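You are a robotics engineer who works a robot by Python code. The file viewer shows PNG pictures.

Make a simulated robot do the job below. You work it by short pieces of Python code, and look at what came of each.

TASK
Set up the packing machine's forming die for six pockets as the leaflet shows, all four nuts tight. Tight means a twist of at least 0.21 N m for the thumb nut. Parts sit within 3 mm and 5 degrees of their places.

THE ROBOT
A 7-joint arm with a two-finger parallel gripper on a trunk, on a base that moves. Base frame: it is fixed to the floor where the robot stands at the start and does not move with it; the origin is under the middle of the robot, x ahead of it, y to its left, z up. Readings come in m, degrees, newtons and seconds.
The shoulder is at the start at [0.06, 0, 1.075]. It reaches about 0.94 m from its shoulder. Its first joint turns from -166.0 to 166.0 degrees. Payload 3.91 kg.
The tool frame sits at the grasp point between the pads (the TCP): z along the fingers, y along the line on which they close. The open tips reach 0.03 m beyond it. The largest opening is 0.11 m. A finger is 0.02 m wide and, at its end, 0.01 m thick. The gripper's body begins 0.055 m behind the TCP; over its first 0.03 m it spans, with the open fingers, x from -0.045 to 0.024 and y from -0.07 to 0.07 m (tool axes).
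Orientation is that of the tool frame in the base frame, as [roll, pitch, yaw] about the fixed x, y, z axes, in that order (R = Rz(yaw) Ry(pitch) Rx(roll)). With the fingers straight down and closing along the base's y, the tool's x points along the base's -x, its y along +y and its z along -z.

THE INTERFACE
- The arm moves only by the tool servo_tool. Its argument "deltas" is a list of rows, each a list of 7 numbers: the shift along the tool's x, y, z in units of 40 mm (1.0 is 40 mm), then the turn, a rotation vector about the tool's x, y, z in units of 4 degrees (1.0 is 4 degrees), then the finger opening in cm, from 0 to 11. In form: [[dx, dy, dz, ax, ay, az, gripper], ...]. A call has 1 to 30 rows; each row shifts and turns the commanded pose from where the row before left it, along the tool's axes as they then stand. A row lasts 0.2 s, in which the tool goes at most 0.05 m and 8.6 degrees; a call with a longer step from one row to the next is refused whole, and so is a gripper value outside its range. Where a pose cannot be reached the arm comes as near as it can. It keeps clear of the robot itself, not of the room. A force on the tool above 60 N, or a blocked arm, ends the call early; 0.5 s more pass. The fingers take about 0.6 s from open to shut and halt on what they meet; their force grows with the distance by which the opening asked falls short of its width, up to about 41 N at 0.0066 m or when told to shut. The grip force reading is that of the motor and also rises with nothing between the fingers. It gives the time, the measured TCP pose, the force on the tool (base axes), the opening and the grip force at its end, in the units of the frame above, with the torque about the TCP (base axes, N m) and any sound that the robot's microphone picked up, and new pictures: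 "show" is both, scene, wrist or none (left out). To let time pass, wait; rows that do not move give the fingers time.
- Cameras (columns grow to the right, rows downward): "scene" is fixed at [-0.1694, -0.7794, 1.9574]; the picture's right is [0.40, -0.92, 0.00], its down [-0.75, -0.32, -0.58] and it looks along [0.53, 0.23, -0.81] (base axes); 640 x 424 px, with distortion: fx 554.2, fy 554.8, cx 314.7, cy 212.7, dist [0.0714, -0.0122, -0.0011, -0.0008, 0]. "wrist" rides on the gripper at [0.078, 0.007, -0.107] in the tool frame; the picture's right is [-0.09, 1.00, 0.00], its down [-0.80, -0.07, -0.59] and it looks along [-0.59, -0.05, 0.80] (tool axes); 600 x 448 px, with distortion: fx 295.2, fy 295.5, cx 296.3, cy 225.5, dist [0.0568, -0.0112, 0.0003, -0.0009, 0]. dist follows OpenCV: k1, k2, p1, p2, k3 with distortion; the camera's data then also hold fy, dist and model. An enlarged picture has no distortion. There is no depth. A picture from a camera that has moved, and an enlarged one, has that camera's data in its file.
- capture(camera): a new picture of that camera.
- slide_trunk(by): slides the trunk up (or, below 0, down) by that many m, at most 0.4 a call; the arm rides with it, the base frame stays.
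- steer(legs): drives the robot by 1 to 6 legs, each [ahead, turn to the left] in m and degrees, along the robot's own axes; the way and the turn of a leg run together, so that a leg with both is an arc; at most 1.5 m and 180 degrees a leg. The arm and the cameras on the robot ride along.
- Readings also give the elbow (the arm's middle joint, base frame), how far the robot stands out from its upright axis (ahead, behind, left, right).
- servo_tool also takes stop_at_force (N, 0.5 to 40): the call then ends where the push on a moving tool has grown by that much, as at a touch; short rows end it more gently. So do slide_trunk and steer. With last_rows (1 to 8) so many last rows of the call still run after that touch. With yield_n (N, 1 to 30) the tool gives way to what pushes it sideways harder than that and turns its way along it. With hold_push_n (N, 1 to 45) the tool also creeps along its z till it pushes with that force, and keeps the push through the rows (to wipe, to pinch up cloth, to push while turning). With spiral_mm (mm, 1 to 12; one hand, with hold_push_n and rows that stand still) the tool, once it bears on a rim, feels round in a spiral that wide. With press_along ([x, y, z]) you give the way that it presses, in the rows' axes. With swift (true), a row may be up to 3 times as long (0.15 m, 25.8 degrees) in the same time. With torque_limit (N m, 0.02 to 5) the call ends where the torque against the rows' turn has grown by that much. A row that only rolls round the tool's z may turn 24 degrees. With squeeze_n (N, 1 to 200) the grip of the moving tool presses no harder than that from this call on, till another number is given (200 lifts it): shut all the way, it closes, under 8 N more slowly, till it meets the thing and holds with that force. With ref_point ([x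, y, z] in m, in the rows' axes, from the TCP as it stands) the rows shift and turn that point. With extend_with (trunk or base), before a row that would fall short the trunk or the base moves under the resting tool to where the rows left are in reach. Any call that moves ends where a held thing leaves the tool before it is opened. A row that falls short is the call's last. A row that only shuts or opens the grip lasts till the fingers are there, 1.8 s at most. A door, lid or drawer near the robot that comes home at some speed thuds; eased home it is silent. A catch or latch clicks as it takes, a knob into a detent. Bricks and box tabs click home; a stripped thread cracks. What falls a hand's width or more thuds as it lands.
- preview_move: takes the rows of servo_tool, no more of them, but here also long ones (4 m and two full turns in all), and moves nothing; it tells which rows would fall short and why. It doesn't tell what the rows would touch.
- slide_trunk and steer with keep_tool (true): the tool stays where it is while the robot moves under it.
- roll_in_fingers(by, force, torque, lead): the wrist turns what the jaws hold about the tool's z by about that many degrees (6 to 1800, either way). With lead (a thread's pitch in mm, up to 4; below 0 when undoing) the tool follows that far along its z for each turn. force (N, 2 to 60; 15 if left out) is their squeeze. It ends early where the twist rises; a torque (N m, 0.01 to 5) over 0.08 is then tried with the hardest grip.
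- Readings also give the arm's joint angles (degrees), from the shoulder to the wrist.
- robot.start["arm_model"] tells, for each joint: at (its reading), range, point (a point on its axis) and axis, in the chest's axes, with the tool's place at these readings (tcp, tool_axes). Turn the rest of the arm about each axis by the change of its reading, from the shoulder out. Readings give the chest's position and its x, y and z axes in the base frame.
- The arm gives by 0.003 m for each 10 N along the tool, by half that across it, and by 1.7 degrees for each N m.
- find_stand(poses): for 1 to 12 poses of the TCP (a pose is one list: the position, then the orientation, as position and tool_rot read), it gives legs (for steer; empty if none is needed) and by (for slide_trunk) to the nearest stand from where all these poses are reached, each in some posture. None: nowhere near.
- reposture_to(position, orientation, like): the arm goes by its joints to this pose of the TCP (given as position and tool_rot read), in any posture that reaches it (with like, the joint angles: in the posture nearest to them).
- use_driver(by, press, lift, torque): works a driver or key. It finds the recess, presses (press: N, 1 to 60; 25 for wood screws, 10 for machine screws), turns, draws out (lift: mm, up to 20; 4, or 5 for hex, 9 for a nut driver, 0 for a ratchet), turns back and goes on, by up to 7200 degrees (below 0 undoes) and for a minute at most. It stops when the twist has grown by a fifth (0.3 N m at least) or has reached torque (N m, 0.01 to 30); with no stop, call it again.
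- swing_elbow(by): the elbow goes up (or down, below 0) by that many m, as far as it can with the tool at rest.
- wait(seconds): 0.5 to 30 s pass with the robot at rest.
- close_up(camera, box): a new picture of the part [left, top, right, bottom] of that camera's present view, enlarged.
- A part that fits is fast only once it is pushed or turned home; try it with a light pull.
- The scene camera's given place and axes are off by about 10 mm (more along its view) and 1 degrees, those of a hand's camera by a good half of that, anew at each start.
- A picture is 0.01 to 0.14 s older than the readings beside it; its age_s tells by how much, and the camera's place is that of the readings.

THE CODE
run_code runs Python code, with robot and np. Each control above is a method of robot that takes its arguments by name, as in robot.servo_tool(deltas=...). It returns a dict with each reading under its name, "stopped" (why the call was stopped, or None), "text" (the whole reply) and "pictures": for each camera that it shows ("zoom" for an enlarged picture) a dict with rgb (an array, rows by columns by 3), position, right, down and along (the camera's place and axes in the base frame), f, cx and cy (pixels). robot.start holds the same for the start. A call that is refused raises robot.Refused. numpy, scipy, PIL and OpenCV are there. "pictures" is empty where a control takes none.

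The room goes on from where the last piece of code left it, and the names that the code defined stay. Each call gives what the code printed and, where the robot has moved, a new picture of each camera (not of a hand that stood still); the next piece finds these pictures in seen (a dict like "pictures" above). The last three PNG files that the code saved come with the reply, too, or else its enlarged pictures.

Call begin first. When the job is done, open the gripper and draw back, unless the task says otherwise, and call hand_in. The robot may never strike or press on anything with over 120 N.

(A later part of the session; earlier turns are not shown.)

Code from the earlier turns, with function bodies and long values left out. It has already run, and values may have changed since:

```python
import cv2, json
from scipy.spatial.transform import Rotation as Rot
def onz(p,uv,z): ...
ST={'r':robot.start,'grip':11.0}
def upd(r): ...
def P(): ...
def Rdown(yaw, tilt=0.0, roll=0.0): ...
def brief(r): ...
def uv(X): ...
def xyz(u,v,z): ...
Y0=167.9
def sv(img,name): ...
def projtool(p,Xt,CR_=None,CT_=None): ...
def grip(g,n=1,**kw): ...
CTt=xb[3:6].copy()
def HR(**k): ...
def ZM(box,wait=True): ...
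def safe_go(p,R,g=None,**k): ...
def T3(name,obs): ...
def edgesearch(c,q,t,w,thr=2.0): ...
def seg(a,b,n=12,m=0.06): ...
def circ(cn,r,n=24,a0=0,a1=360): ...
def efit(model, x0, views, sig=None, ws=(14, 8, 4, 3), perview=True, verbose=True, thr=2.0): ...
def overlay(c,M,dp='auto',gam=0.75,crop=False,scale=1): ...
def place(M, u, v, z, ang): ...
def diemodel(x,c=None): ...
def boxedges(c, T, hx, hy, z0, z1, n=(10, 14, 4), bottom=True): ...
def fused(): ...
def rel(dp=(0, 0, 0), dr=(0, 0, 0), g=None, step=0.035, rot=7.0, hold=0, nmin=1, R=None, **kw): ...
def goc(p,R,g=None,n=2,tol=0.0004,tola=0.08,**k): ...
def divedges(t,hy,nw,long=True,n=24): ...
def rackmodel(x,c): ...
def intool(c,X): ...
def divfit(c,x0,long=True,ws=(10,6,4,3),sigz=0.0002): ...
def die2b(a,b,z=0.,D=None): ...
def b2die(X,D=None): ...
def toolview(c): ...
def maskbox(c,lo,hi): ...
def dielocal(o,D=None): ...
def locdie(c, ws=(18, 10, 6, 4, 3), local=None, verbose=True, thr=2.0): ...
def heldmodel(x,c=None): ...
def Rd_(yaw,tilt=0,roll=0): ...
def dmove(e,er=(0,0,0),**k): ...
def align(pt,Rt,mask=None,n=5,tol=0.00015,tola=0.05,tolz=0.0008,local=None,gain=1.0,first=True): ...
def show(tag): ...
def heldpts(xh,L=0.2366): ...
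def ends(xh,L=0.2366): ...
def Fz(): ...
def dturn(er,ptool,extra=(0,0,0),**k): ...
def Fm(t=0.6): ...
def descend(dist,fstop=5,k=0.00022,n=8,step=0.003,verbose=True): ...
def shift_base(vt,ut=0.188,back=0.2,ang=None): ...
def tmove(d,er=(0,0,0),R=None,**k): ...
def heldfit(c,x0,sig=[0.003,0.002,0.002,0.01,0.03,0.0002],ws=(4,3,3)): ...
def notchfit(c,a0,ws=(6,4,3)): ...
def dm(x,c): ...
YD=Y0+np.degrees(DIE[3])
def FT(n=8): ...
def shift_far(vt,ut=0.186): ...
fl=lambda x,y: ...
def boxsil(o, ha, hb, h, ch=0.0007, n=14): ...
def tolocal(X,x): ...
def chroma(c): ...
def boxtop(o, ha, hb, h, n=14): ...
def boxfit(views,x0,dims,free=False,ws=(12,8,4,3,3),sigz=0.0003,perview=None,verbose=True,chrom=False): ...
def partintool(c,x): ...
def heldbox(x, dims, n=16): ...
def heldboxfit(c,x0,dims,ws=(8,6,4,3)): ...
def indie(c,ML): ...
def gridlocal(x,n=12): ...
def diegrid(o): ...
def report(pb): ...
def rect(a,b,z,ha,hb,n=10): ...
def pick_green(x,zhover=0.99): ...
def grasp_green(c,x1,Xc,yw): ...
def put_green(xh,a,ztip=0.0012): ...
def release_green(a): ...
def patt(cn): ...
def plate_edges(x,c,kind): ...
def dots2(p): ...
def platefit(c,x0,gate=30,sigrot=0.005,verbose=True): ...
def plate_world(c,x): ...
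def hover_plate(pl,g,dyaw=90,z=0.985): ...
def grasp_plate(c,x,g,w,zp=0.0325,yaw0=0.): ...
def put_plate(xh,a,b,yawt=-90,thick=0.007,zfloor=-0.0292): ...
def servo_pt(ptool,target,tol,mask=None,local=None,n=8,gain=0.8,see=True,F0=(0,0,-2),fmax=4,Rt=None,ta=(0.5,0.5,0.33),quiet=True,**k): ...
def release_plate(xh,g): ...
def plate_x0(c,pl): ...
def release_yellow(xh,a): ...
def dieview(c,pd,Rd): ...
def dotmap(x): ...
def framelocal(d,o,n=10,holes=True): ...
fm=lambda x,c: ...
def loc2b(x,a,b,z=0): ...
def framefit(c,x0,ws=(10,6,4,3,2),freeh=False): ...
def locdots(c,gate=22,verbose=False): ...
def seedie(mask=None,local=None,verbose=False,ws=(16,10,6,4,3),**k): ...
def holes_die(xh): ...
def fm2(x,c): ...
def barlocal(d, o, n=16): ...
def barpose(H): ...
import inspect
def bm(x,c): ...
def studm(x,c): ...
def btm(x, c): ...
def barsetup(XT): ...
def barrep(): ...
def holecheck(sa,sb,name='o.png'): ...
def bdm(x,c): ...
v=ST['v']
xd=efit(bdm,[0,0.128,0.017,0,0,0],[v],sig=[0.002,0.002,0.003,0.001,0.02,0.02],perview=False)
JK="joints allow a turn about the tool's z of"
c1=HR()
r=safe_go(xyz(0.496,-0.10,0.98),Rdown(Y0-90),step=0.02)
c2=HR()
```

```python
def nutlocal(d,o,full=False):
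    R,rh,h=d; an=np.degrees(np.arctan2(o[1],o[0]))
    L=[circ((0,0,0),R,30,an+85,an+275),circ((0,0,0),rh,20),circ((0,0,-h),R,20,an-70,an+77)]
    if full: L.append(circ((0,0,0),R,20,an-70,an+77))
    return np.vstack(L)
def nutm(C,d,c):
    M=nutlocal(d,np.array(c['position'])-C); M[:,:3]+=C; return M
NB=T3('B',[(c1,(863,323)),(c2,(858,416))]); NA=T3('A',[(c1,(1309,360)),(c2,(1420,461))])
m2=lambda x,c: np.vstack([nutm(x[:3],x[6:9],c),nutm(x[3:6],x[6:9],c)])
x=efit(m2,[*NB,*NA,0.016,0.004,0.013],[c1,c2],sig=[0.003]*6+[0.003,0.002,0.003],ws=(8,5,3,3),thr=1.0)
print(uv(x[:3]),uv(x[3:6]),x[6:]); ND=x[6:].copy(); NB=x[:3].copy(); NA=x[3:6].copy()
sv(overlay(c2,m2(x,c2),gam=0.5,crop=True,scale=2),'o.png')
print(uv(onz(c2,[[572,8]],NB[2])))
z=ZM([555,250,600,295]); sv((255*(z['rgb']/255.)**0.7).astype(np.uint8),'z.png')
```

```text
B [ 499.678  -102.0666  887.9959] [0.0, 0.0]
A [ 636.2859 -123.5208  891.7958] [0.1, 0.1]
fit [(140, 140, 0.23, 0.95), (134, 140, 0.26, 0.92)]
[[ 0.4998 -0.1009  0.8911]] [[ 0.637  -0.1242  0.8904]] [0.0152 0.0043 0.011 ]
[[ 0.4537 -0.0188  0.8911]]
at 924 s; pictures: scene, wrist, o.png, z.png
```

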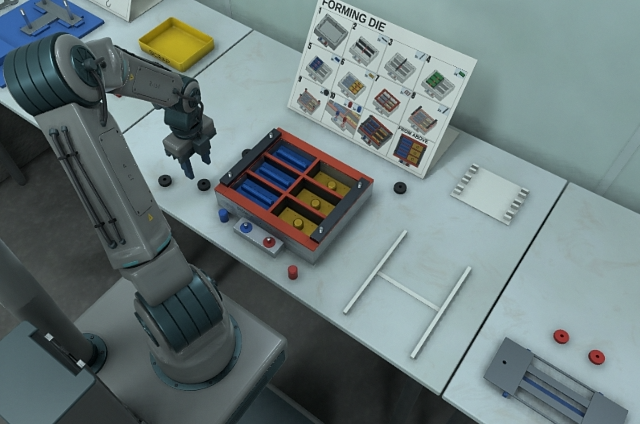

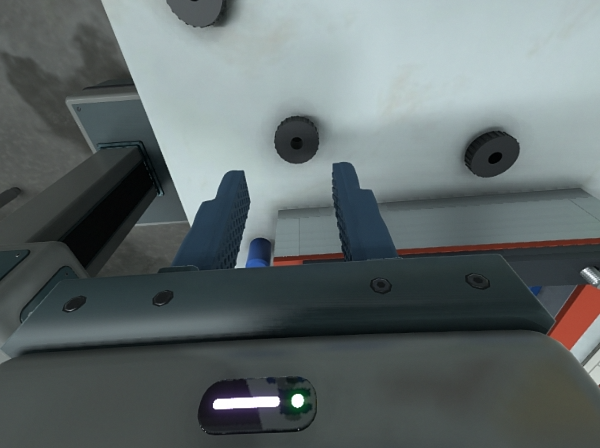

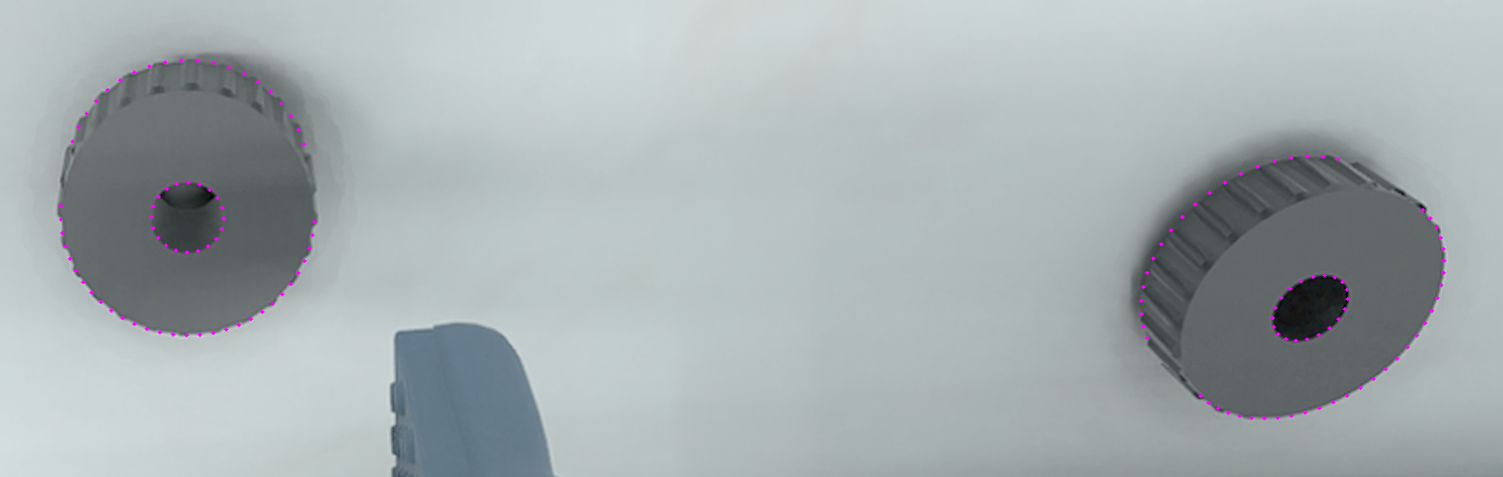

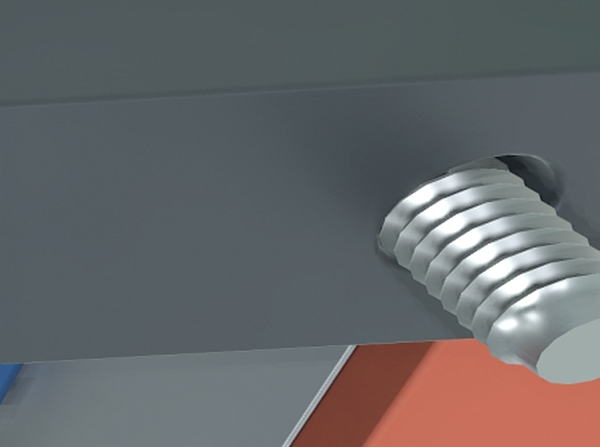

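```python
NC=xyz(0.4537,-0.0188,0.891); NDD=xyz(0.76,-0.49,0.891)
ND=np.array([0.0151,0.00425,0.0113])
def seenut(C,sz=0.0005,ws=(16,10,5,3),show=True,c=None):
    if c is None: c=HR(); c['op']=ST['r']['opening']
    m=lambda x,c: nutm(x,ND,c)
    x=efit(m,C,[c],sig=[0.005,0.005,sz],ws=ws,perview=False,thr=1.0)
    if show: sv(overlay(c,m(x,c),gam=0.5,crop=True,scale=2),'o.png')
    ST['cn']=c; Xt=intool(c,x); print(' nut uv',np.round(uv(x)[0],4),'tool',np.round(Xt*1000,2)); return x,Xt,c
def nuttool(c,X0=(0,0,0.0205),show=True,ws=(10,5,3)):
    t=toolview(c)
    def m(x,c):
        Rm=Rot.from_euler('x',180,degrees=True); M=nutlocal(ND,Rm.apply(CTt-x)); return np.c_[Rm.apply(M[:,:3])+x,Rm.apply(M[:,3:])]
    x=efit(m,X0,[t],sig=[0.003,0.003,0.002],ws=ws,perview=False,thr=1.0)
    if show: sv(overlay(t,m(x,t),gam=0.5,crop=True,scale=2),'o.png')
    print(' nut in tool',np.round(x*1000,2)); return x
C,Xt,c=seenut(NB)
r=tmove([Xt[0],Xt[1],Xt[2]-0.040],R=c['R'],step=0.015); print(brief(r))
C,Xt,c=seenut(C)
r=tmove([Xt[0],Xt[1],Xt[2]-0.028],R=c['R'],step=0.01); print(brief(r))
r=rel([0,0,-0.014],step=0.002,stop_at_force=3); print(brief(r))
C,Xt,c=seenut(C,sz=0.002)
```

```text
fit [(68, 70, 0.35, 0.88)]
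 nut uv [ 0.4998 -0.1009  0.891 ] tool [-0.77  3.39 88.54]
p [ 0.4677 -0.2021  0.9304] rot [-180.     0.1   77.9] F [-0.2  0.6 -0.7] T [-0.03  0.   -0.01] open 0.0443 ff 0.0 stop None
fit [(66, 70, 0.33, 0.88)]
 nut uv [ 0.5005 -0.1003  0.8915] tool [-0.25  0.85 39.83]
p [ 0.4684 -0.2027  0.9188] rot [179.9   0.1  78. ] F [-0.2  0.1 -0.3] T [ 0.    0.01 -0.03] open 0.0443 ff 0.1 stop None
p [ 0.4685 -0.2033  0.909 ] rot [-180.     0.    77.9] F [0.1 0.5 1.4] T [ 0.01  0.04 -0.02] open 0.0442 ff 0.1 stop stopped in row 7: the force on the tool changed by as much as was asked; the commanded pose now lies on the row's line, as far along as the tool got
fit [(69, 70, 0.32, 0.97)]
 nut uv [ 0.5001 -0.1015  0.8914] tool [ 0.13  0.17 18.46]
at 930 s; pictures: scene, wrist, o.png
```

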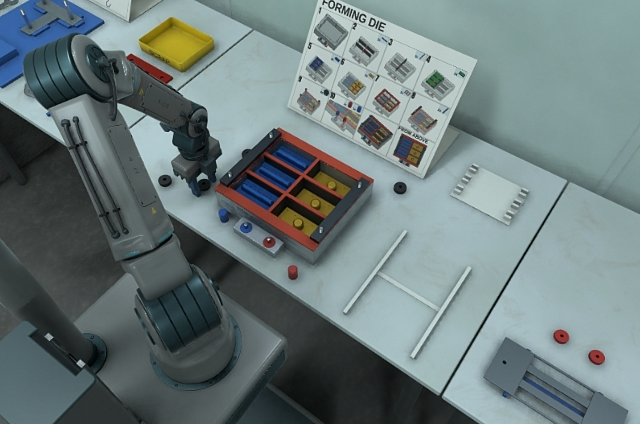

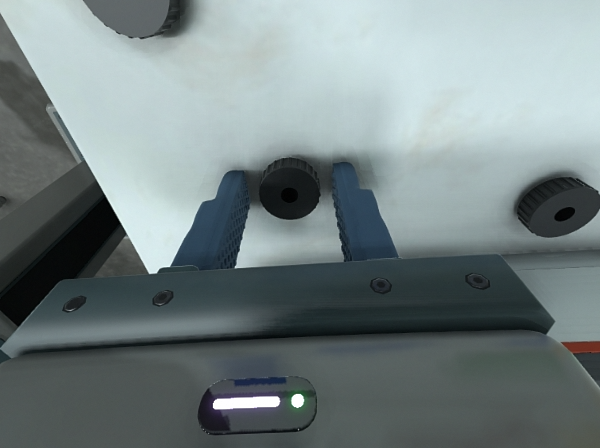

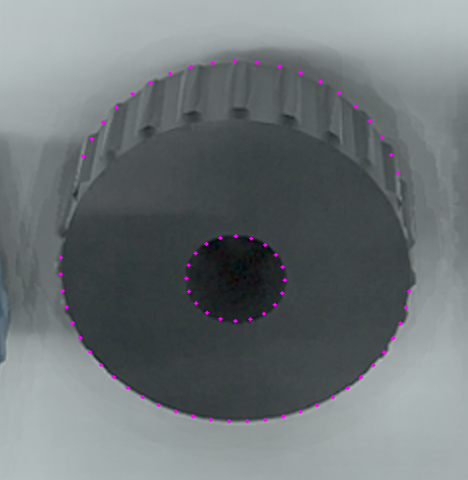

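```python
r=rel([0,0,0.002]); print(brief(r))
C,Xt,c=seenut(C,sz=0.002,show=False)
r=grip(0,1); r=upd(robot.wait(seconds=0.5)); print(brief(r))
r=rel([0,0,0.015],step=0.005); r=upd(robot.wait(seconds=0.5)); print(brief(r))
c=HR(); c['op']=ST['r']['opening']; XN=nuttool(c)
```

```text
p [ 0.4674 -0.2023  0.9125] rot [-180.     0.    77.9] F [ 0.3 -0.5 -0.4] T [0.02 0.04 0.  ] open 0.0443 ff 0.0 stop None
fit [(68, 70, 0.42, 0.94)]
 nut uv [ 0.5003 -0.1007  0.8924] tool [-0.37  0.15 20.39]
p [ 0.468  -0.2028  0.9114] rot [179.9   0.1  77.9] F [-1.5 -0.4  0.3] T [ 0.02  0.01 -0.01] open 0.0281 ff 41.0 stop None
p [ 0.4673 -0.2021  0.9279] rot [179.9   0.1  77.9] F [ 0.  -0.4 -0.2] T [ 0.01 -0.04 -0.01] open 0.0281 ff 41.4 stop None
fit [(54, 70, 0.34, 0.94)]
 nut in tool [-0.75 -0.14 20.55]
at 935 s; pictures: scene, wrist, o.png
```

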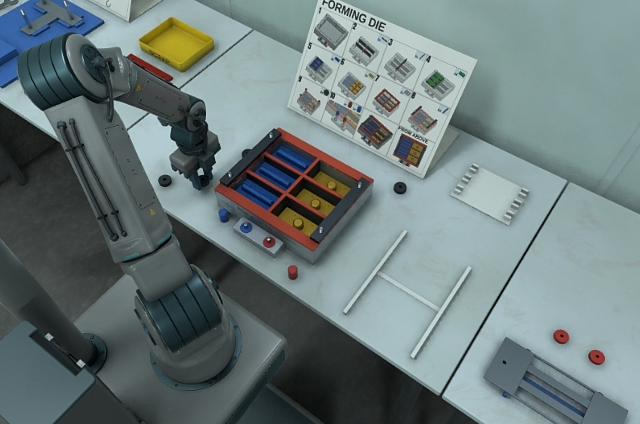

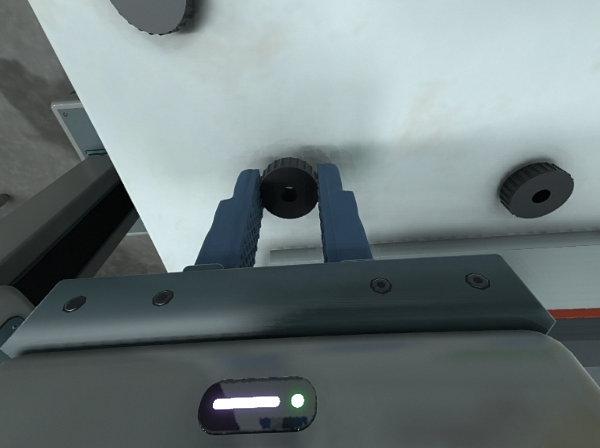

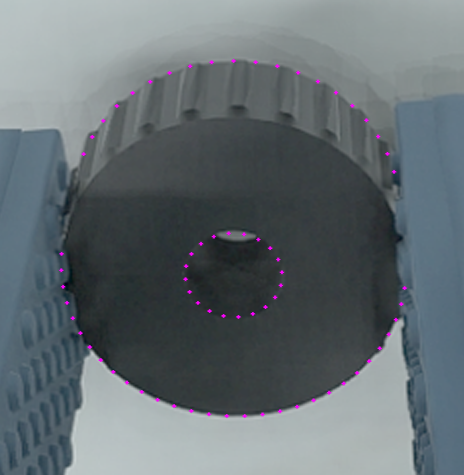

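```python
r=rel([0,0,1.03-P()[2]],step=0.02)
r=safe_go(die2b(-0.075,0.16,0.092),Rdown(YD),step=0.02)
r=safe_go(die2b(-0.075,0.128,0.092),Rdown(YD+90),step=0.02); print(r.get(JK),r['joint angles'])
r=safe_go(die2b(-0.075,0.128,0.075),Rdown(YD+90),step=0.01); print(brief(r))
seedie(None,'dots',True); XN=nuttool(ST['c'],XN,show=False)
def studov(sa,sb,name='o.png',box=None):
    v=ST['v']; M=np.vstack([circ([sa*0.075,sb*0.128,0.0283],0.003,16),circ([sa*0.075,sb*0.128,0.017],0.005,16)])
    sv(overlay(v,M,dp=None,gam=0.6),name)
studov(-1,1)
```

```text
[290.0, -170.0] [-38.2, 18.2, -6.6, 121.6, 2.9, 40.5, -60.2]
p [ 0.4755 -0.2777  1.0138] rot [ 179.9   -0.2 -102. ] F [-0.1 -0.3 -1.2] T [ 0.   -0.03  0.01] open 0.0281 ff 41.1 stop None
 dots (6, 0.03) off [-0.45  0.72 -0.11] [-0.    0.01 -0.02] tool [-74.66 129.    75.74] [179.98  -0.25 -90.2 ]
fit [(53, 70, 0.28, 0.91)]
 nut in tool [-0.75 -0.16 20.54]
at 943 s; pictures: scene, wrist, o.png
```

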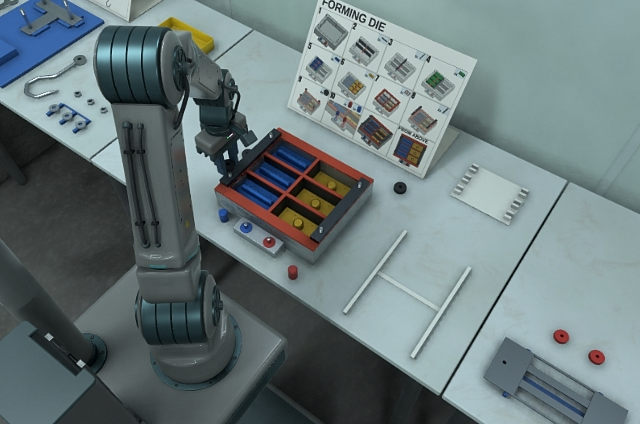

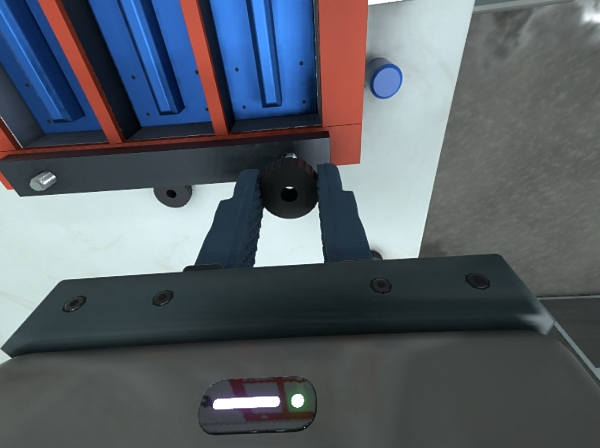

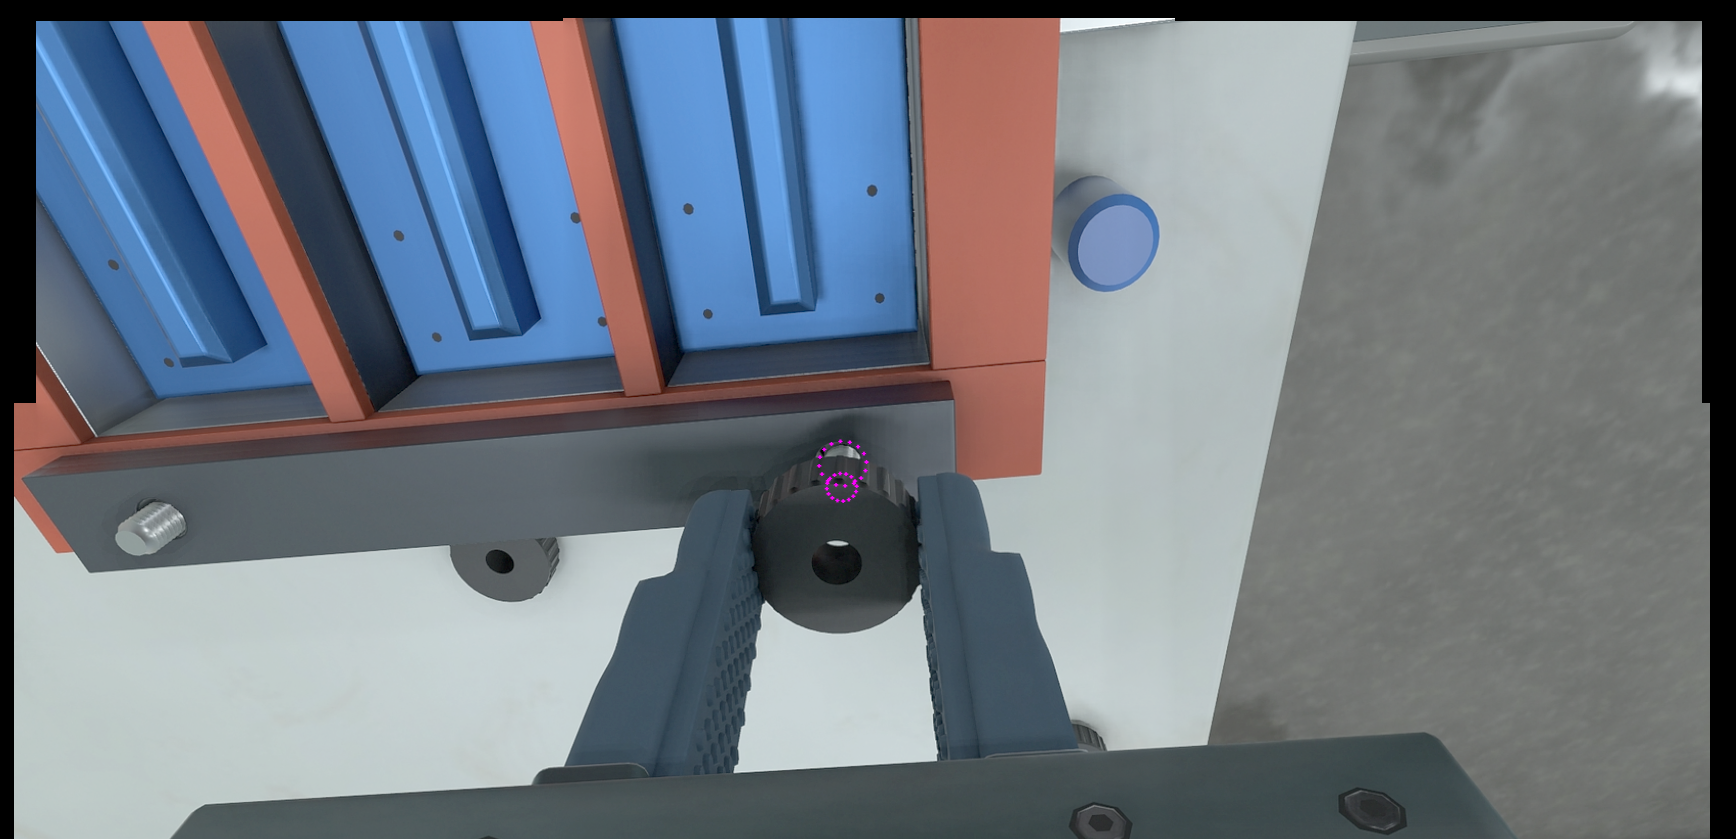

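```python
exec(inspect.getsource(locdots).replace('ok.sum()>=5','ok.sum()>=4'))
pn=XN+[0,0,0.0115]
ok=servo_pt(pn,[-0.075,0.128,0.031],[0.0004,0.0004,0.001],local='dots',Rt=Rd_(270),ta=(0.4,0.4,3),see=False,n=10,quiet=False,F0=(0,0,-0.3)); report(pn)
v=ST['v']; M=np.vstack([circ([0.075,0.128,0.0283],0.003,16),circ([-0.075,0.128,0.0283],0.003,16),fm2(np.array([-0.0001,0.00016,0.0047,0,0,0]),v)[:,:6]])
sv(overlay(v,M,dp=None,gam=0.6),'o.png')
```

```text
0 err [ -0.5   -1.62 -12.69] rot [ 0.25 -0.02  0.2 ] F [0.4, 0.7, -0.7] off [-0.4  0.7 -0.1]
1 err [0.62 1.24 0.99] rot [ 0.25 -0.01  0.2 ] F [-0.3, -0.3, 0.2] off [-0.3  0.4 -0.1]
2 err [ 0.25 -0.68  0.35] rot [ 0.19 -0.01  0.19] F [0.2, 0.7, 0.0] off [ 0.8  0.1 -0.6]
3 err [-0.38 -0.09 -0.39] rot [ 0.21 -0.02  0.19] F [-0.2, -0.1, -0.3] off [-0.3 -0.2 -0.1]
part [-74.62 128.09  31.39] tool z 63.43 rot [ -0.02  -0.21 -90.19] F [-0.2, -0.1, -0.3] T [0.03, 0.02, 0.01]
at 948 s; pictures: scene, wrist, o.png
```

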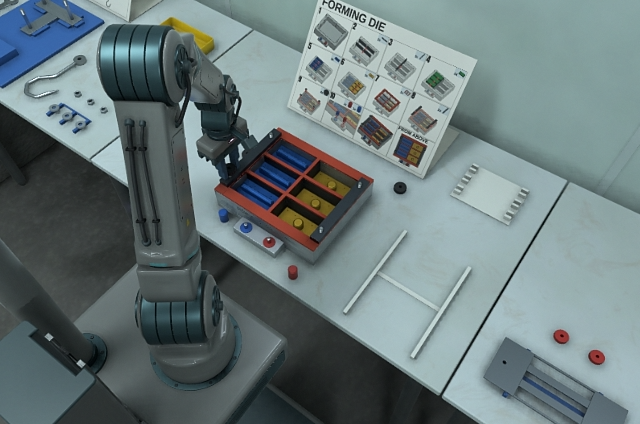

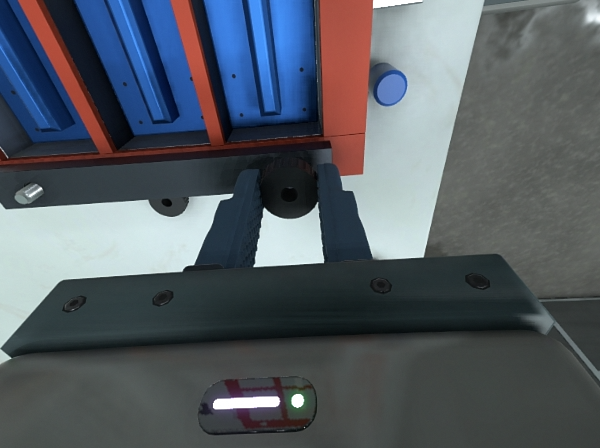

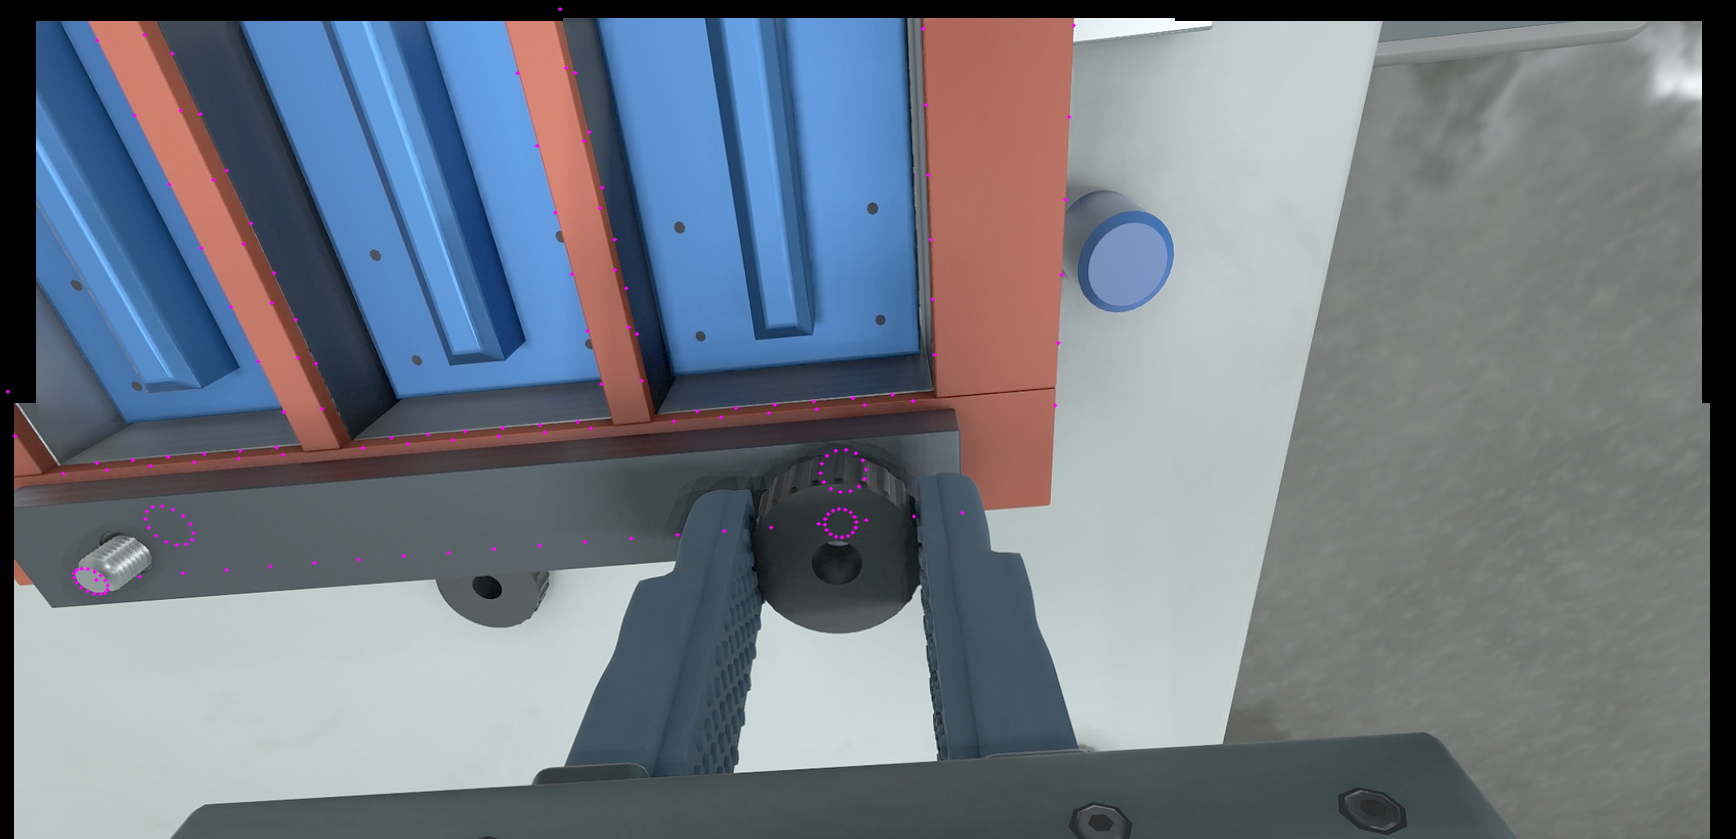

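```python
r=dmove([-0.0002,0,-0.008],step=0.001,stop_at_force=4); print(brief(r)); print(r['text'])
seedie(None,'dots',True); report(pn); print(FT(4))
XN2=nuttool(ST['c'],XN)
```

```text
p [ 0.4744 -0.2784  0.993 ] rot [ 180.     0.1 -102. ] F [1.4 3.8 1.8] T [ 0.   -0.01  0.04] open 0.0280 ff 40.4 stop stopped in row 9: the force on the tool changed by as much as was asked; the commanded pose now lies on the row's line, as far along as the tool got
t: 950.2
position: [0.4744, -0.2784, 0.993]
tool_rot: [180.0, 0.1, -102.0]
contact_force: [1.4, 3.8, 1.8]
torque: [0.0, -0.01, 0.04]
opening: 0.028
finger_force: 40.4
joint angles: [-37.2, 22.6, -5.5, 122.9, 3.8, 34.6, -60.8]
elbow: [0.2564, -0.3506, 1.465]
joints allow a turn about the tool's z of: [290.0, -170.0]
trunk travel left (down, up): [-0.573, 0.037]
robot x, y, heading: [0.0349, -0.4138, -11.9]
stands out: [0.465, 0.258, 0.277, 0.258]
chest position: [0.0333, -0.4121, 1.1281]
chest axes: [[0.9788, -0.2048, -0.0001], [0.2048, 0.9788, -0.0005], [0.0002, 0.0005, 1.0]]
stopped in row 9: the force on the tool changed by as much as was asked; the commanded pose now lies on the row's line, as far along as the tool got
 dots (6, 0.03) off [-0.72  0.18  0.44] [-0.    0.01 -0.04] tool [-74.87 127.92  54.79] [179.93   0.07 -90.18]
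part [-74.75 128.71  22.75] tool z 54.79 rot [ -0.07   0.07 -90.18] F [2.6, 3.8, 0.4] T [0.04, 0.05, 0.04]
(array([0.7428, 3.7816, 0.575 ]), array([0.0335, 0.0351, 0.035 ]))
fit [(50, 70, 0.23, 0.9)]
 nut in tool [-0.75 -0.08 20.47]
at 953 s; pictures: scene, wrist, o.png
```

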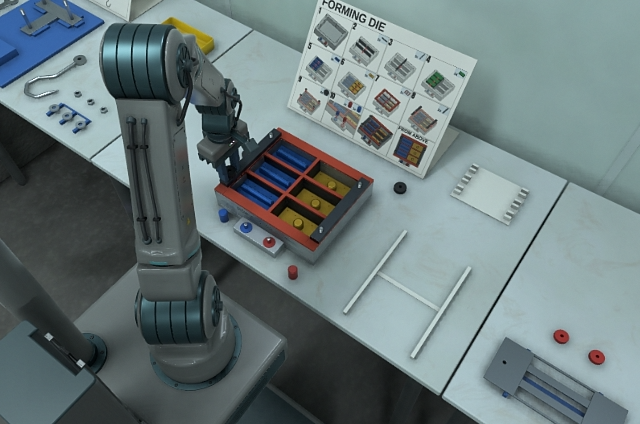

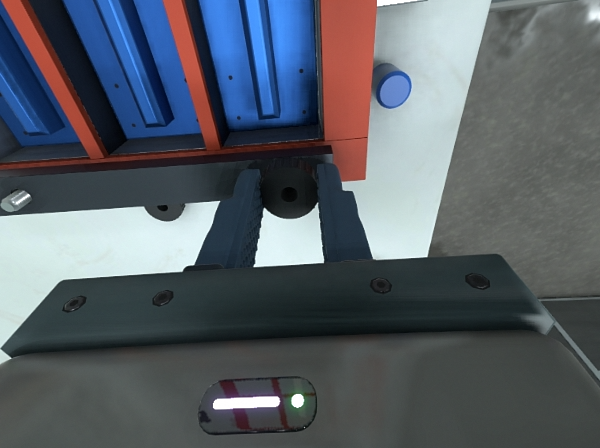

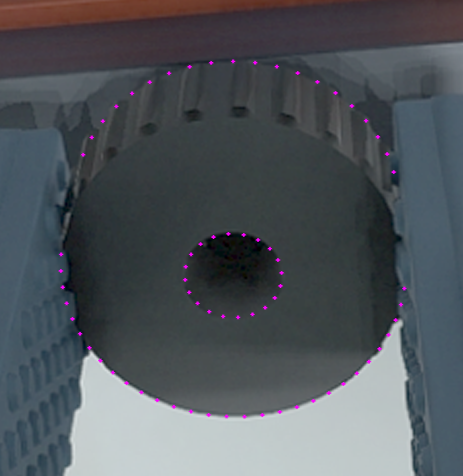

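```python
r=dmove([0.0001,0.0007,0],step=0.001); print(FT(3)); seedie(None,'dots'); report(pn)
r=dmove([0,0,-0.004],step=0.0007,stop_at_force=4); print(brief(r), r['text'][-150:])
print(FT(3)); seedie(None,'dots'); report(pn); XN2=nuttool(ST['c'],XN)
```

```text
(array([0.3274, 3.8141, 0.5   ]), array([0.0563, 0.073 , 0.02  ]))
part [-74.73 128.73  22.72] tool z 54.76 rot [ -0.08   0.1  -90.17] F [1.0, 2.6, 1.0] T [0.04, 0.02, -0.01]
p [ 0.4744 -0.2784  0.993 ] rot [ 179.9    0.  -102. ] F [ 0.  -0.1  0.9] T [0.04 0.   0.01] open 0.0280 ff 40.3 stop stopped in row 6: the force on the tool changed by as much as was asked; the commanded pose now lies on the row's line, as far along as the tool got ]
stopped in row 6: the force on the tool changed by as much as was asked; the commanded pose now lies on the row's line, as far along as the tool got
(array([ 0.048 , -1.0456,  0.4   ]), array([0.0129, 0.0197, 0.0333]))
part [-74.73 128.74  22.72] tool z 54.76 rot [ -0.08   0.01 -90.18] F [-0.4, -0.4, 0.0] T [0.03, 0.03, 0.05]
fit [(51, 70, 0.21, 0.94)]
 nut in tool [-0.81 -0.08 20.54]
at 959 s; pictures: scene, wrist, o.png
```

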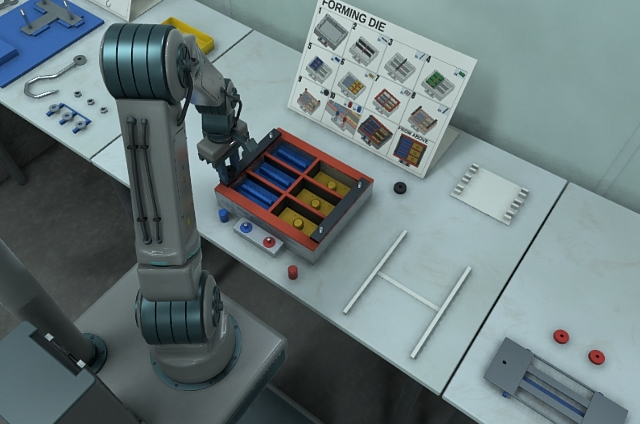

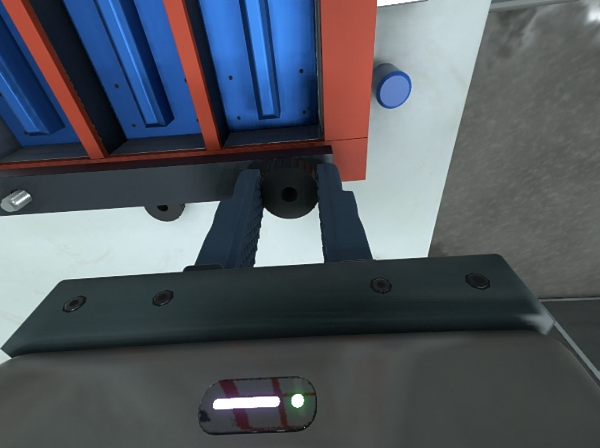

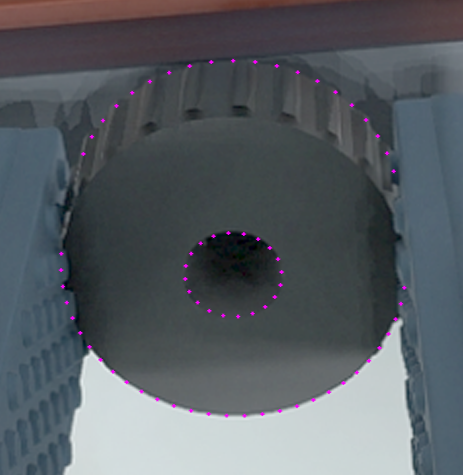

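```python
def turn(deg,lead=1.25,step=10,tl=0.12,g=0,**k):
    n=int(np.ceil(abs(deg)/step)); a=deg/n
    r=upd(robot.servo_tool(deltas=[[0,0,lead*a/360/40,0,0,a/4,g]]*n,torque_limit=tl,show='none',**k)); return r
for i in range(2):
    r=turn(90); print(brief(r)); print(FT(2))
    if r['stopped']: break
seedie(None,'dots',True); XN2=nuttool(ST['c'],XN); print(ST['pd'][2]-XN2[2])
```

```text
p [ 0.4744 -0.2785  0.9927] rot [180.    0.1 168.1] F [ 0.3 -2.5  0.9] T [-0.01 -0.02  0.06] open 0.0280 ff 40.5 stop None
(array([ 0.5642, -2.9469,  0.2   ]), array([-0.0232, -0.0355,  0.045 ]))
p [ 0.4748 -0.2795  0.9923] rot [179.9   0.1  78.1] F [-0.6 -0.5  0.4] T [-0.05  0.02  0.01] open 0.0280 ff 41.0 stop None
(array([-0.2259, -1.1198, -0.15  ]), array([-0.001 ,  0.0049, -0.02  ]))
 dots (6, 0.02) off [-0.33 -0.46  0.4 ] [-0.02  0.02  0.07] tool [-74.89 127.88  54.07] [179.9    0.1   90.13]
fit [(54, 70, 0.56, 0.78)]
 nut in tool [-0.37 -0.1  19.98]
0.03409191719505732
at 966 s; pictures: scene, wrist, o.png
```

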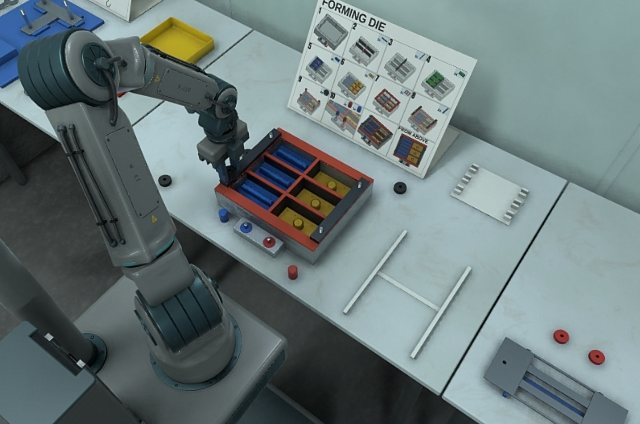

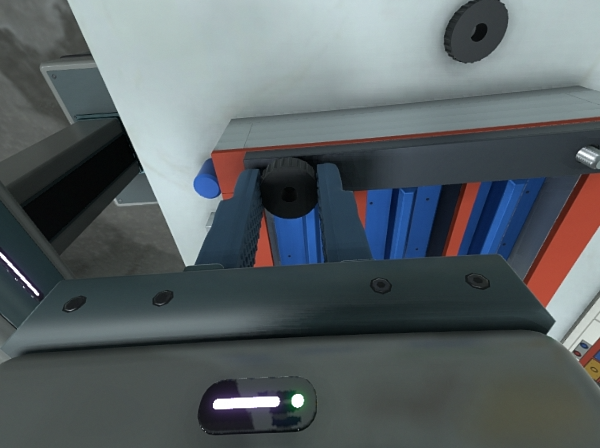

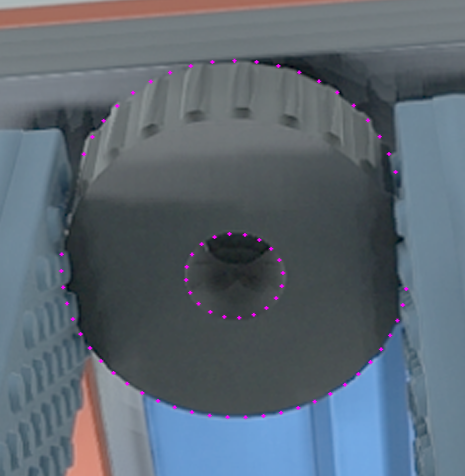

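```python
r=upd(robot.roll_in_fingers(by=720,force=15,lead=1.25)); print(r['text'])
ST['grip']=r['opening']*100
seedie(None,'dots',True); XN2=nuttool(ST['c'],XN); print(ST['pd'][2]-XN2[2])
```

```text
t: 1012.2
position: [0.4752, -0.2791, 0.9881]
tool_rot: [180.0, -0.8, 77.6]
contact_force: [0.0, -0.6, 0.2]
mean force: [0.15, -0.02, 0.01]
torque: [0.01, -0.03, 0.01]
opening: 0.0447
finger_force: 0.0
joint angles: [-57.9, 25.8, -30.1, 123.2, 23.1, 35.9, 101.8]
elbow: [0.2387, -0.2961, 1.4571]
trunk travel left (down, up): [-0.574, 0.036]
robot x, y, heading: [0.0349, -0.4138, -11.9]
stands out: [0.462, 0.258, 0.323, 0.258]
chest position: [0.0328, -0.4128, 1.1292]
chest axes: [[0.9788, -0.205, 0.0], [0.205, 0.9788, -0.0002], [0.0001, 0.0002, 1.0]]
fingers rolled: 720.0
strokes: 6
 dots (6, 0.03) off [-0.4  -0.48 -0.83] [-0.04  0.01  0.01] tool [-74.86 128.09  51.45] [-179.98   -0.75   89.51]
fit [(69, 70, 0.61, 0.75)]
 nut in tool [-0.64  0.01 19.27]
0.03217809793771867
at 1013 s; pictures: scene, wrist, o.png
```

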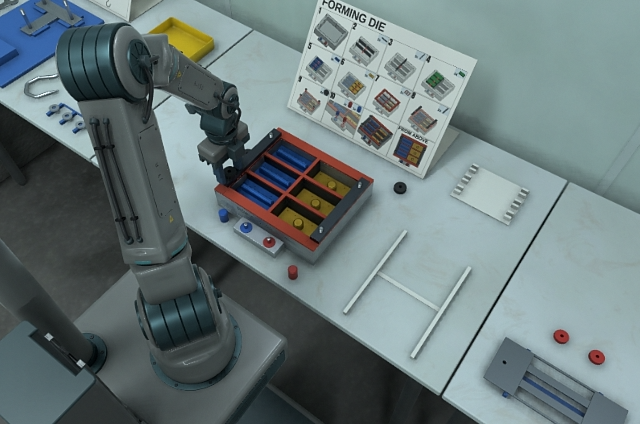

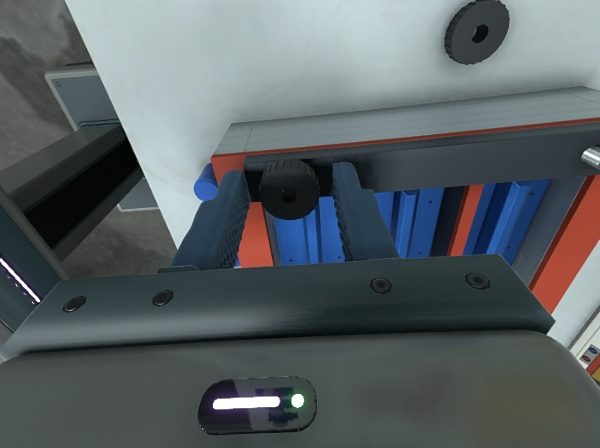

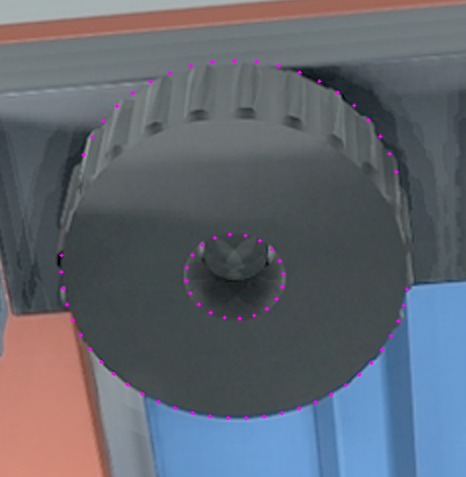

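```python
er=np.degrees((Rd_(90)*ST['Rd'].inv()).as_rotvec()); er[2]=0; print(er)
r=dturn(er,[0,0,0.025],extra=[0,0,0.001]); seedie(None,'dots',True); report([0,0,0.025])
r=upd(robot.roll_in_fingers(by=1440,force=15,lead=1.25,torque=0.3)); print(r['text'])
ST['grip']=r['opening']*100
try:
    seedie(None,'dots',True); XN2=nuttool(ST['c'],XN); print(ST['pd'][2]-XN2[2])
except Exception as e: print(e)
```

```text
[-0.7499 -0.0181  0.    ]
 dots (6, 0.03) off [-0.17 -0.09  0.87] [ 0.03  0.01 -0.01] tool [-75.01 127.6   52.23] [-179.85    0.02   89.49]
part [-75.07 127.6   27.23] tool z 52.23 rot [ 0.15  0.02 89.49] F [0.0, 0.5, -0.4] T [0.01, -0.03, -0.02]
t: 1065.8
position: [0.476, -0.2792, 0.9866]
tool_rot: [-179.5, 0.3, 85.3]
contact_force: [-0.2, -0.6, 0.5]
mean force: [-0.01, 0.13, 0.05]
torque: [0.0, -0.02, 0.02]
opening: 0.0443
finger_force: 0.1
joint angles: [-57.5, 26.4, -29.4, 122.7, 21.3, 36.4, 96.0]
elbow: [0.2421, -0.2954, 1.4531]
trunk travel left (down, up): [-0.574, 0.036]
robot x, y, heading: [0.0349, -0.4138, -11.9]
stands out: [0.465, 0.258, 0.325, 0.258]
chest position: [0.0328, -0.4127, 1.1292]
chest axes: [[0.9787, -0.2051, 0.0], [0.2051, 0.9787, -0.0002], [0.0001, 0.0002, 1.0]]
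fingers rolled: 530.0
strokes: 7
stopped: the twist at the wrist rose to the torque asked for
 dots (5, 0.06) off [-0.26 -0.2   0.  ] [-0.02 -0.05  0.06] tool [-74.6  128.12  49.03] [-179.59    0.31   97.21]
fit [(70, 70, 0.34, 0.84)]
 nut in tool [-0.95 -0.19 19.88]
0.029157962420979157
at 1066 s; pictures: scene, wrist, o.png
```

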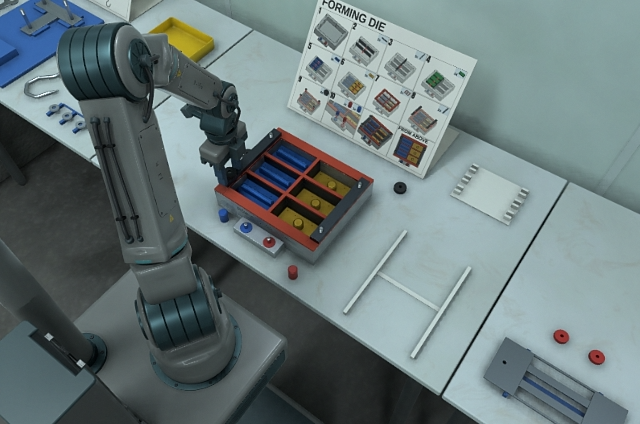

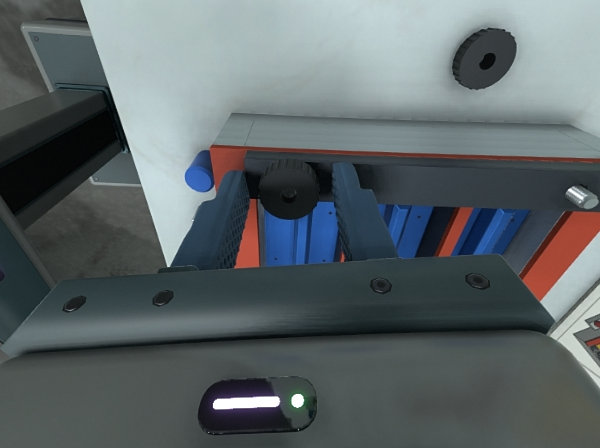

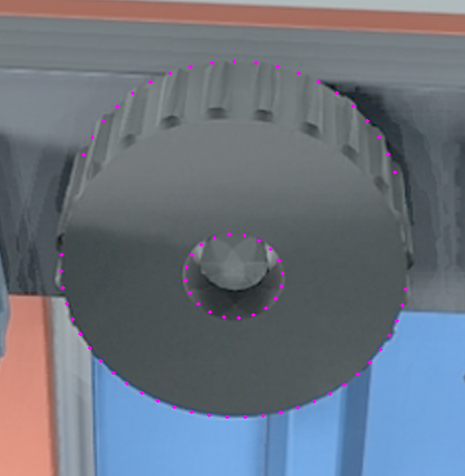

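```python
er=np.degrees((Rd_(97.2)*ST['Rd'].inv()).as_rotvec()); er[2]=0
q=ST['pd']+ST['Rd'].apply([0,0,0.025])
r=dturn(er,[0,0,0.025],extra=[-0.075-q[0],0.128-q[1],0.002]); seedie(None,'dots',True); report([0,0,0.025])
z0=ZM([250,150,330,225])
r=grip(0,1,squeeze_n=200); print(brief(r)); print(FT(3))
for i in range(12):
    r=upd(robot.servo_tool(deltas=[[0,0,0,0,0,0.7/4,0]],show='none')); F,T=FT(3); print(i,r['tool_rot'][2],np.round(F,1),np.round(T,3))
    if T[2]>0.25: break
r=grip(4.4,3); print(brief(r))
sv((255*(z0['rgb']/255.)**0.5).astype(np.uint8),'z0.png')
```

```text
dots (5, 0.06) off [ 0.68 -0.39 -0.67] [-0.01 -0.08 -0.03] tool [-75.66 127.53  50.89] [179.93   0.1   97.22]
part [-75.62 127.49  25.89] tool z 50.89 rot [-0.07  0.1  97.22] F [0.2, -0.8, 0.6] T [-0.01, 0.02, 0.0]
p [ 0.4755 -0.2786  0.9885] rot [180.    0.2  85.5] F [ 2.1 -0.7 -0.4] T [ 0.04 -0.06  0.02] open 0.0276 ff 41.6 stop None
(array([ 2.1797, -0.3281,  1.0333]), array([-0.01  , -0.0498,  0.0433]))
0 85.1 [ 2.  -2.6 -0.2] [-0.02   0.013  0.117]
1 84.6 [ 1.8 -2.2 -2.6] [ 0.019 -0.027  0.153]
2 84.2 [ 0.6 -2.6 -0.1] [0.007 0.015 0.103]
3 83.3 [-0.2 -1.6 -0.2] [ 0.006 -0.012  0.177]
4 82.7 [ 0.8 -3.3  0.3] [-0.006 -0.018  0.123]
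5 82.2 [-0.8 -1.6  0.4] [0.022 0.025 0.16 ]
6 81.1 [-0.2 -1.3  0.3] [0.015 0.024 0.113]
7 80.7 [-1.3 -0.7  0.4] [-0.017  0.034  0.127]
8 79.9 [-0.8 -0.9  0.1] [-0.06  -0.118  0.11 ]
9 79.4 [-1.8  0.  -0.2] [-0.076 -0.091  0.21 ]
10 78.5 [-0.5 -0.3  0.2] [-0.159 -0.183  0.123]
11 77.7 [-1.  -0.9  0.3] [-0.026 -0.039  0.143]
p [ 0.476  -0.2791  0.9893] rot [179.8   0.1  77.2] F [ 0.4  0.1 -0.4] T [-0.04  0.    0.  ] open 0.0443 ff 0.0 stop None
at 1095 s; pictures: scene, wrist, z0.png
```

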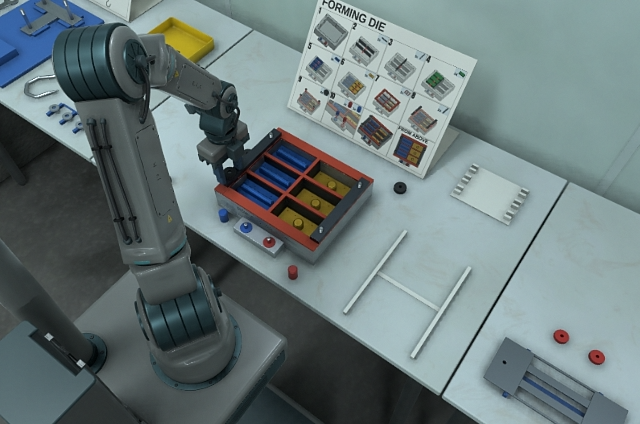

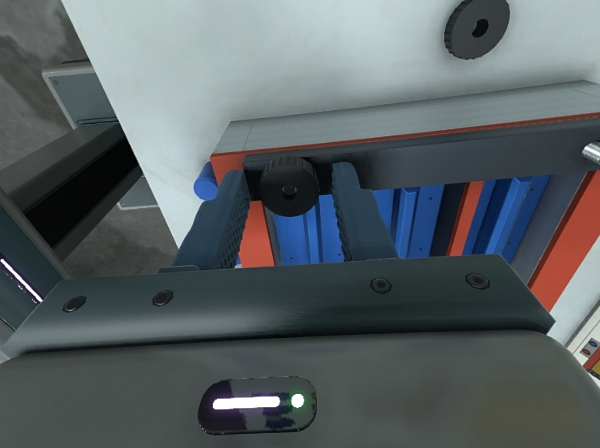

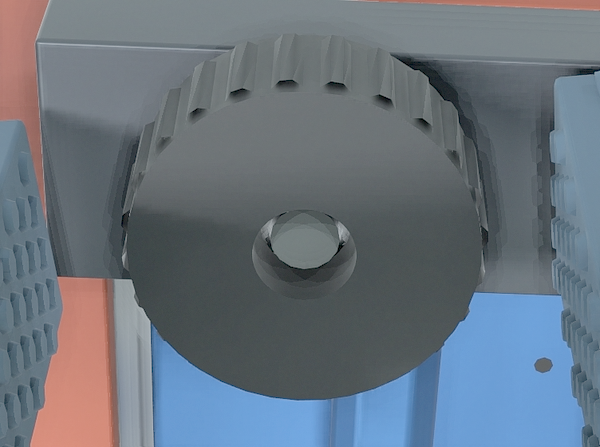

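```python
z1=ZM([250,150,330,225])
def unwrap(z,zt=None,X=None,r0=0.0135,r1=0.0165):
    # top face, polar, angle in base frame
    X=nuttool(z,(-0.0005,0,0.021),show=False,ws=(30,15,8,5)) if X is None else X
    an=np.radians(np.arange(0,360,0.25)); out=[]
    for d in np.linspace(-0.0015,0.010,60):
        dirs=np.c_[np.cos(an),np.sin(an),0*an]; dt=z['R'].inv().apply(dirs); dt[:,2]=0
        q=projtool(z,X+dt*0.0153+[0,0,d]); out.append(cv2.remap(z['rgb'],q[None,:,0].astype(np.float32),q[None,:,1].astype(np.float32),cv2.INTER_LINEAR)[0])
    im=np.array(out); return (255*(im/max(1,np.percentile(im,80)*1.5)).clip(0,1)**0.7).astype(np.uint8)
z0['op']=z1['op']=0.0443
a=unwrap(z0); b=unwrap(z1)
sv(cv2.resize(np.vstack([a[:,40:640],b[:,40:640]]),None,fx=2.5,fy=2.5),'u.png')
sv(np.hstack([(255*(z['rgb']/255.)**0.5).astype(np.uint8) for z in(z0,z1)]),'z.png')
```

```text
fit [(66, 70, 0.61, 0.53)]
 nut in tool [-0.55  0.74 21.58]
fit [(66, 70, 0.76, 0.55)]
 nut in tool [-0.72 -0.13 22.31]
at 1095 s; pictures: scene, wrist, u.png, z.png
```

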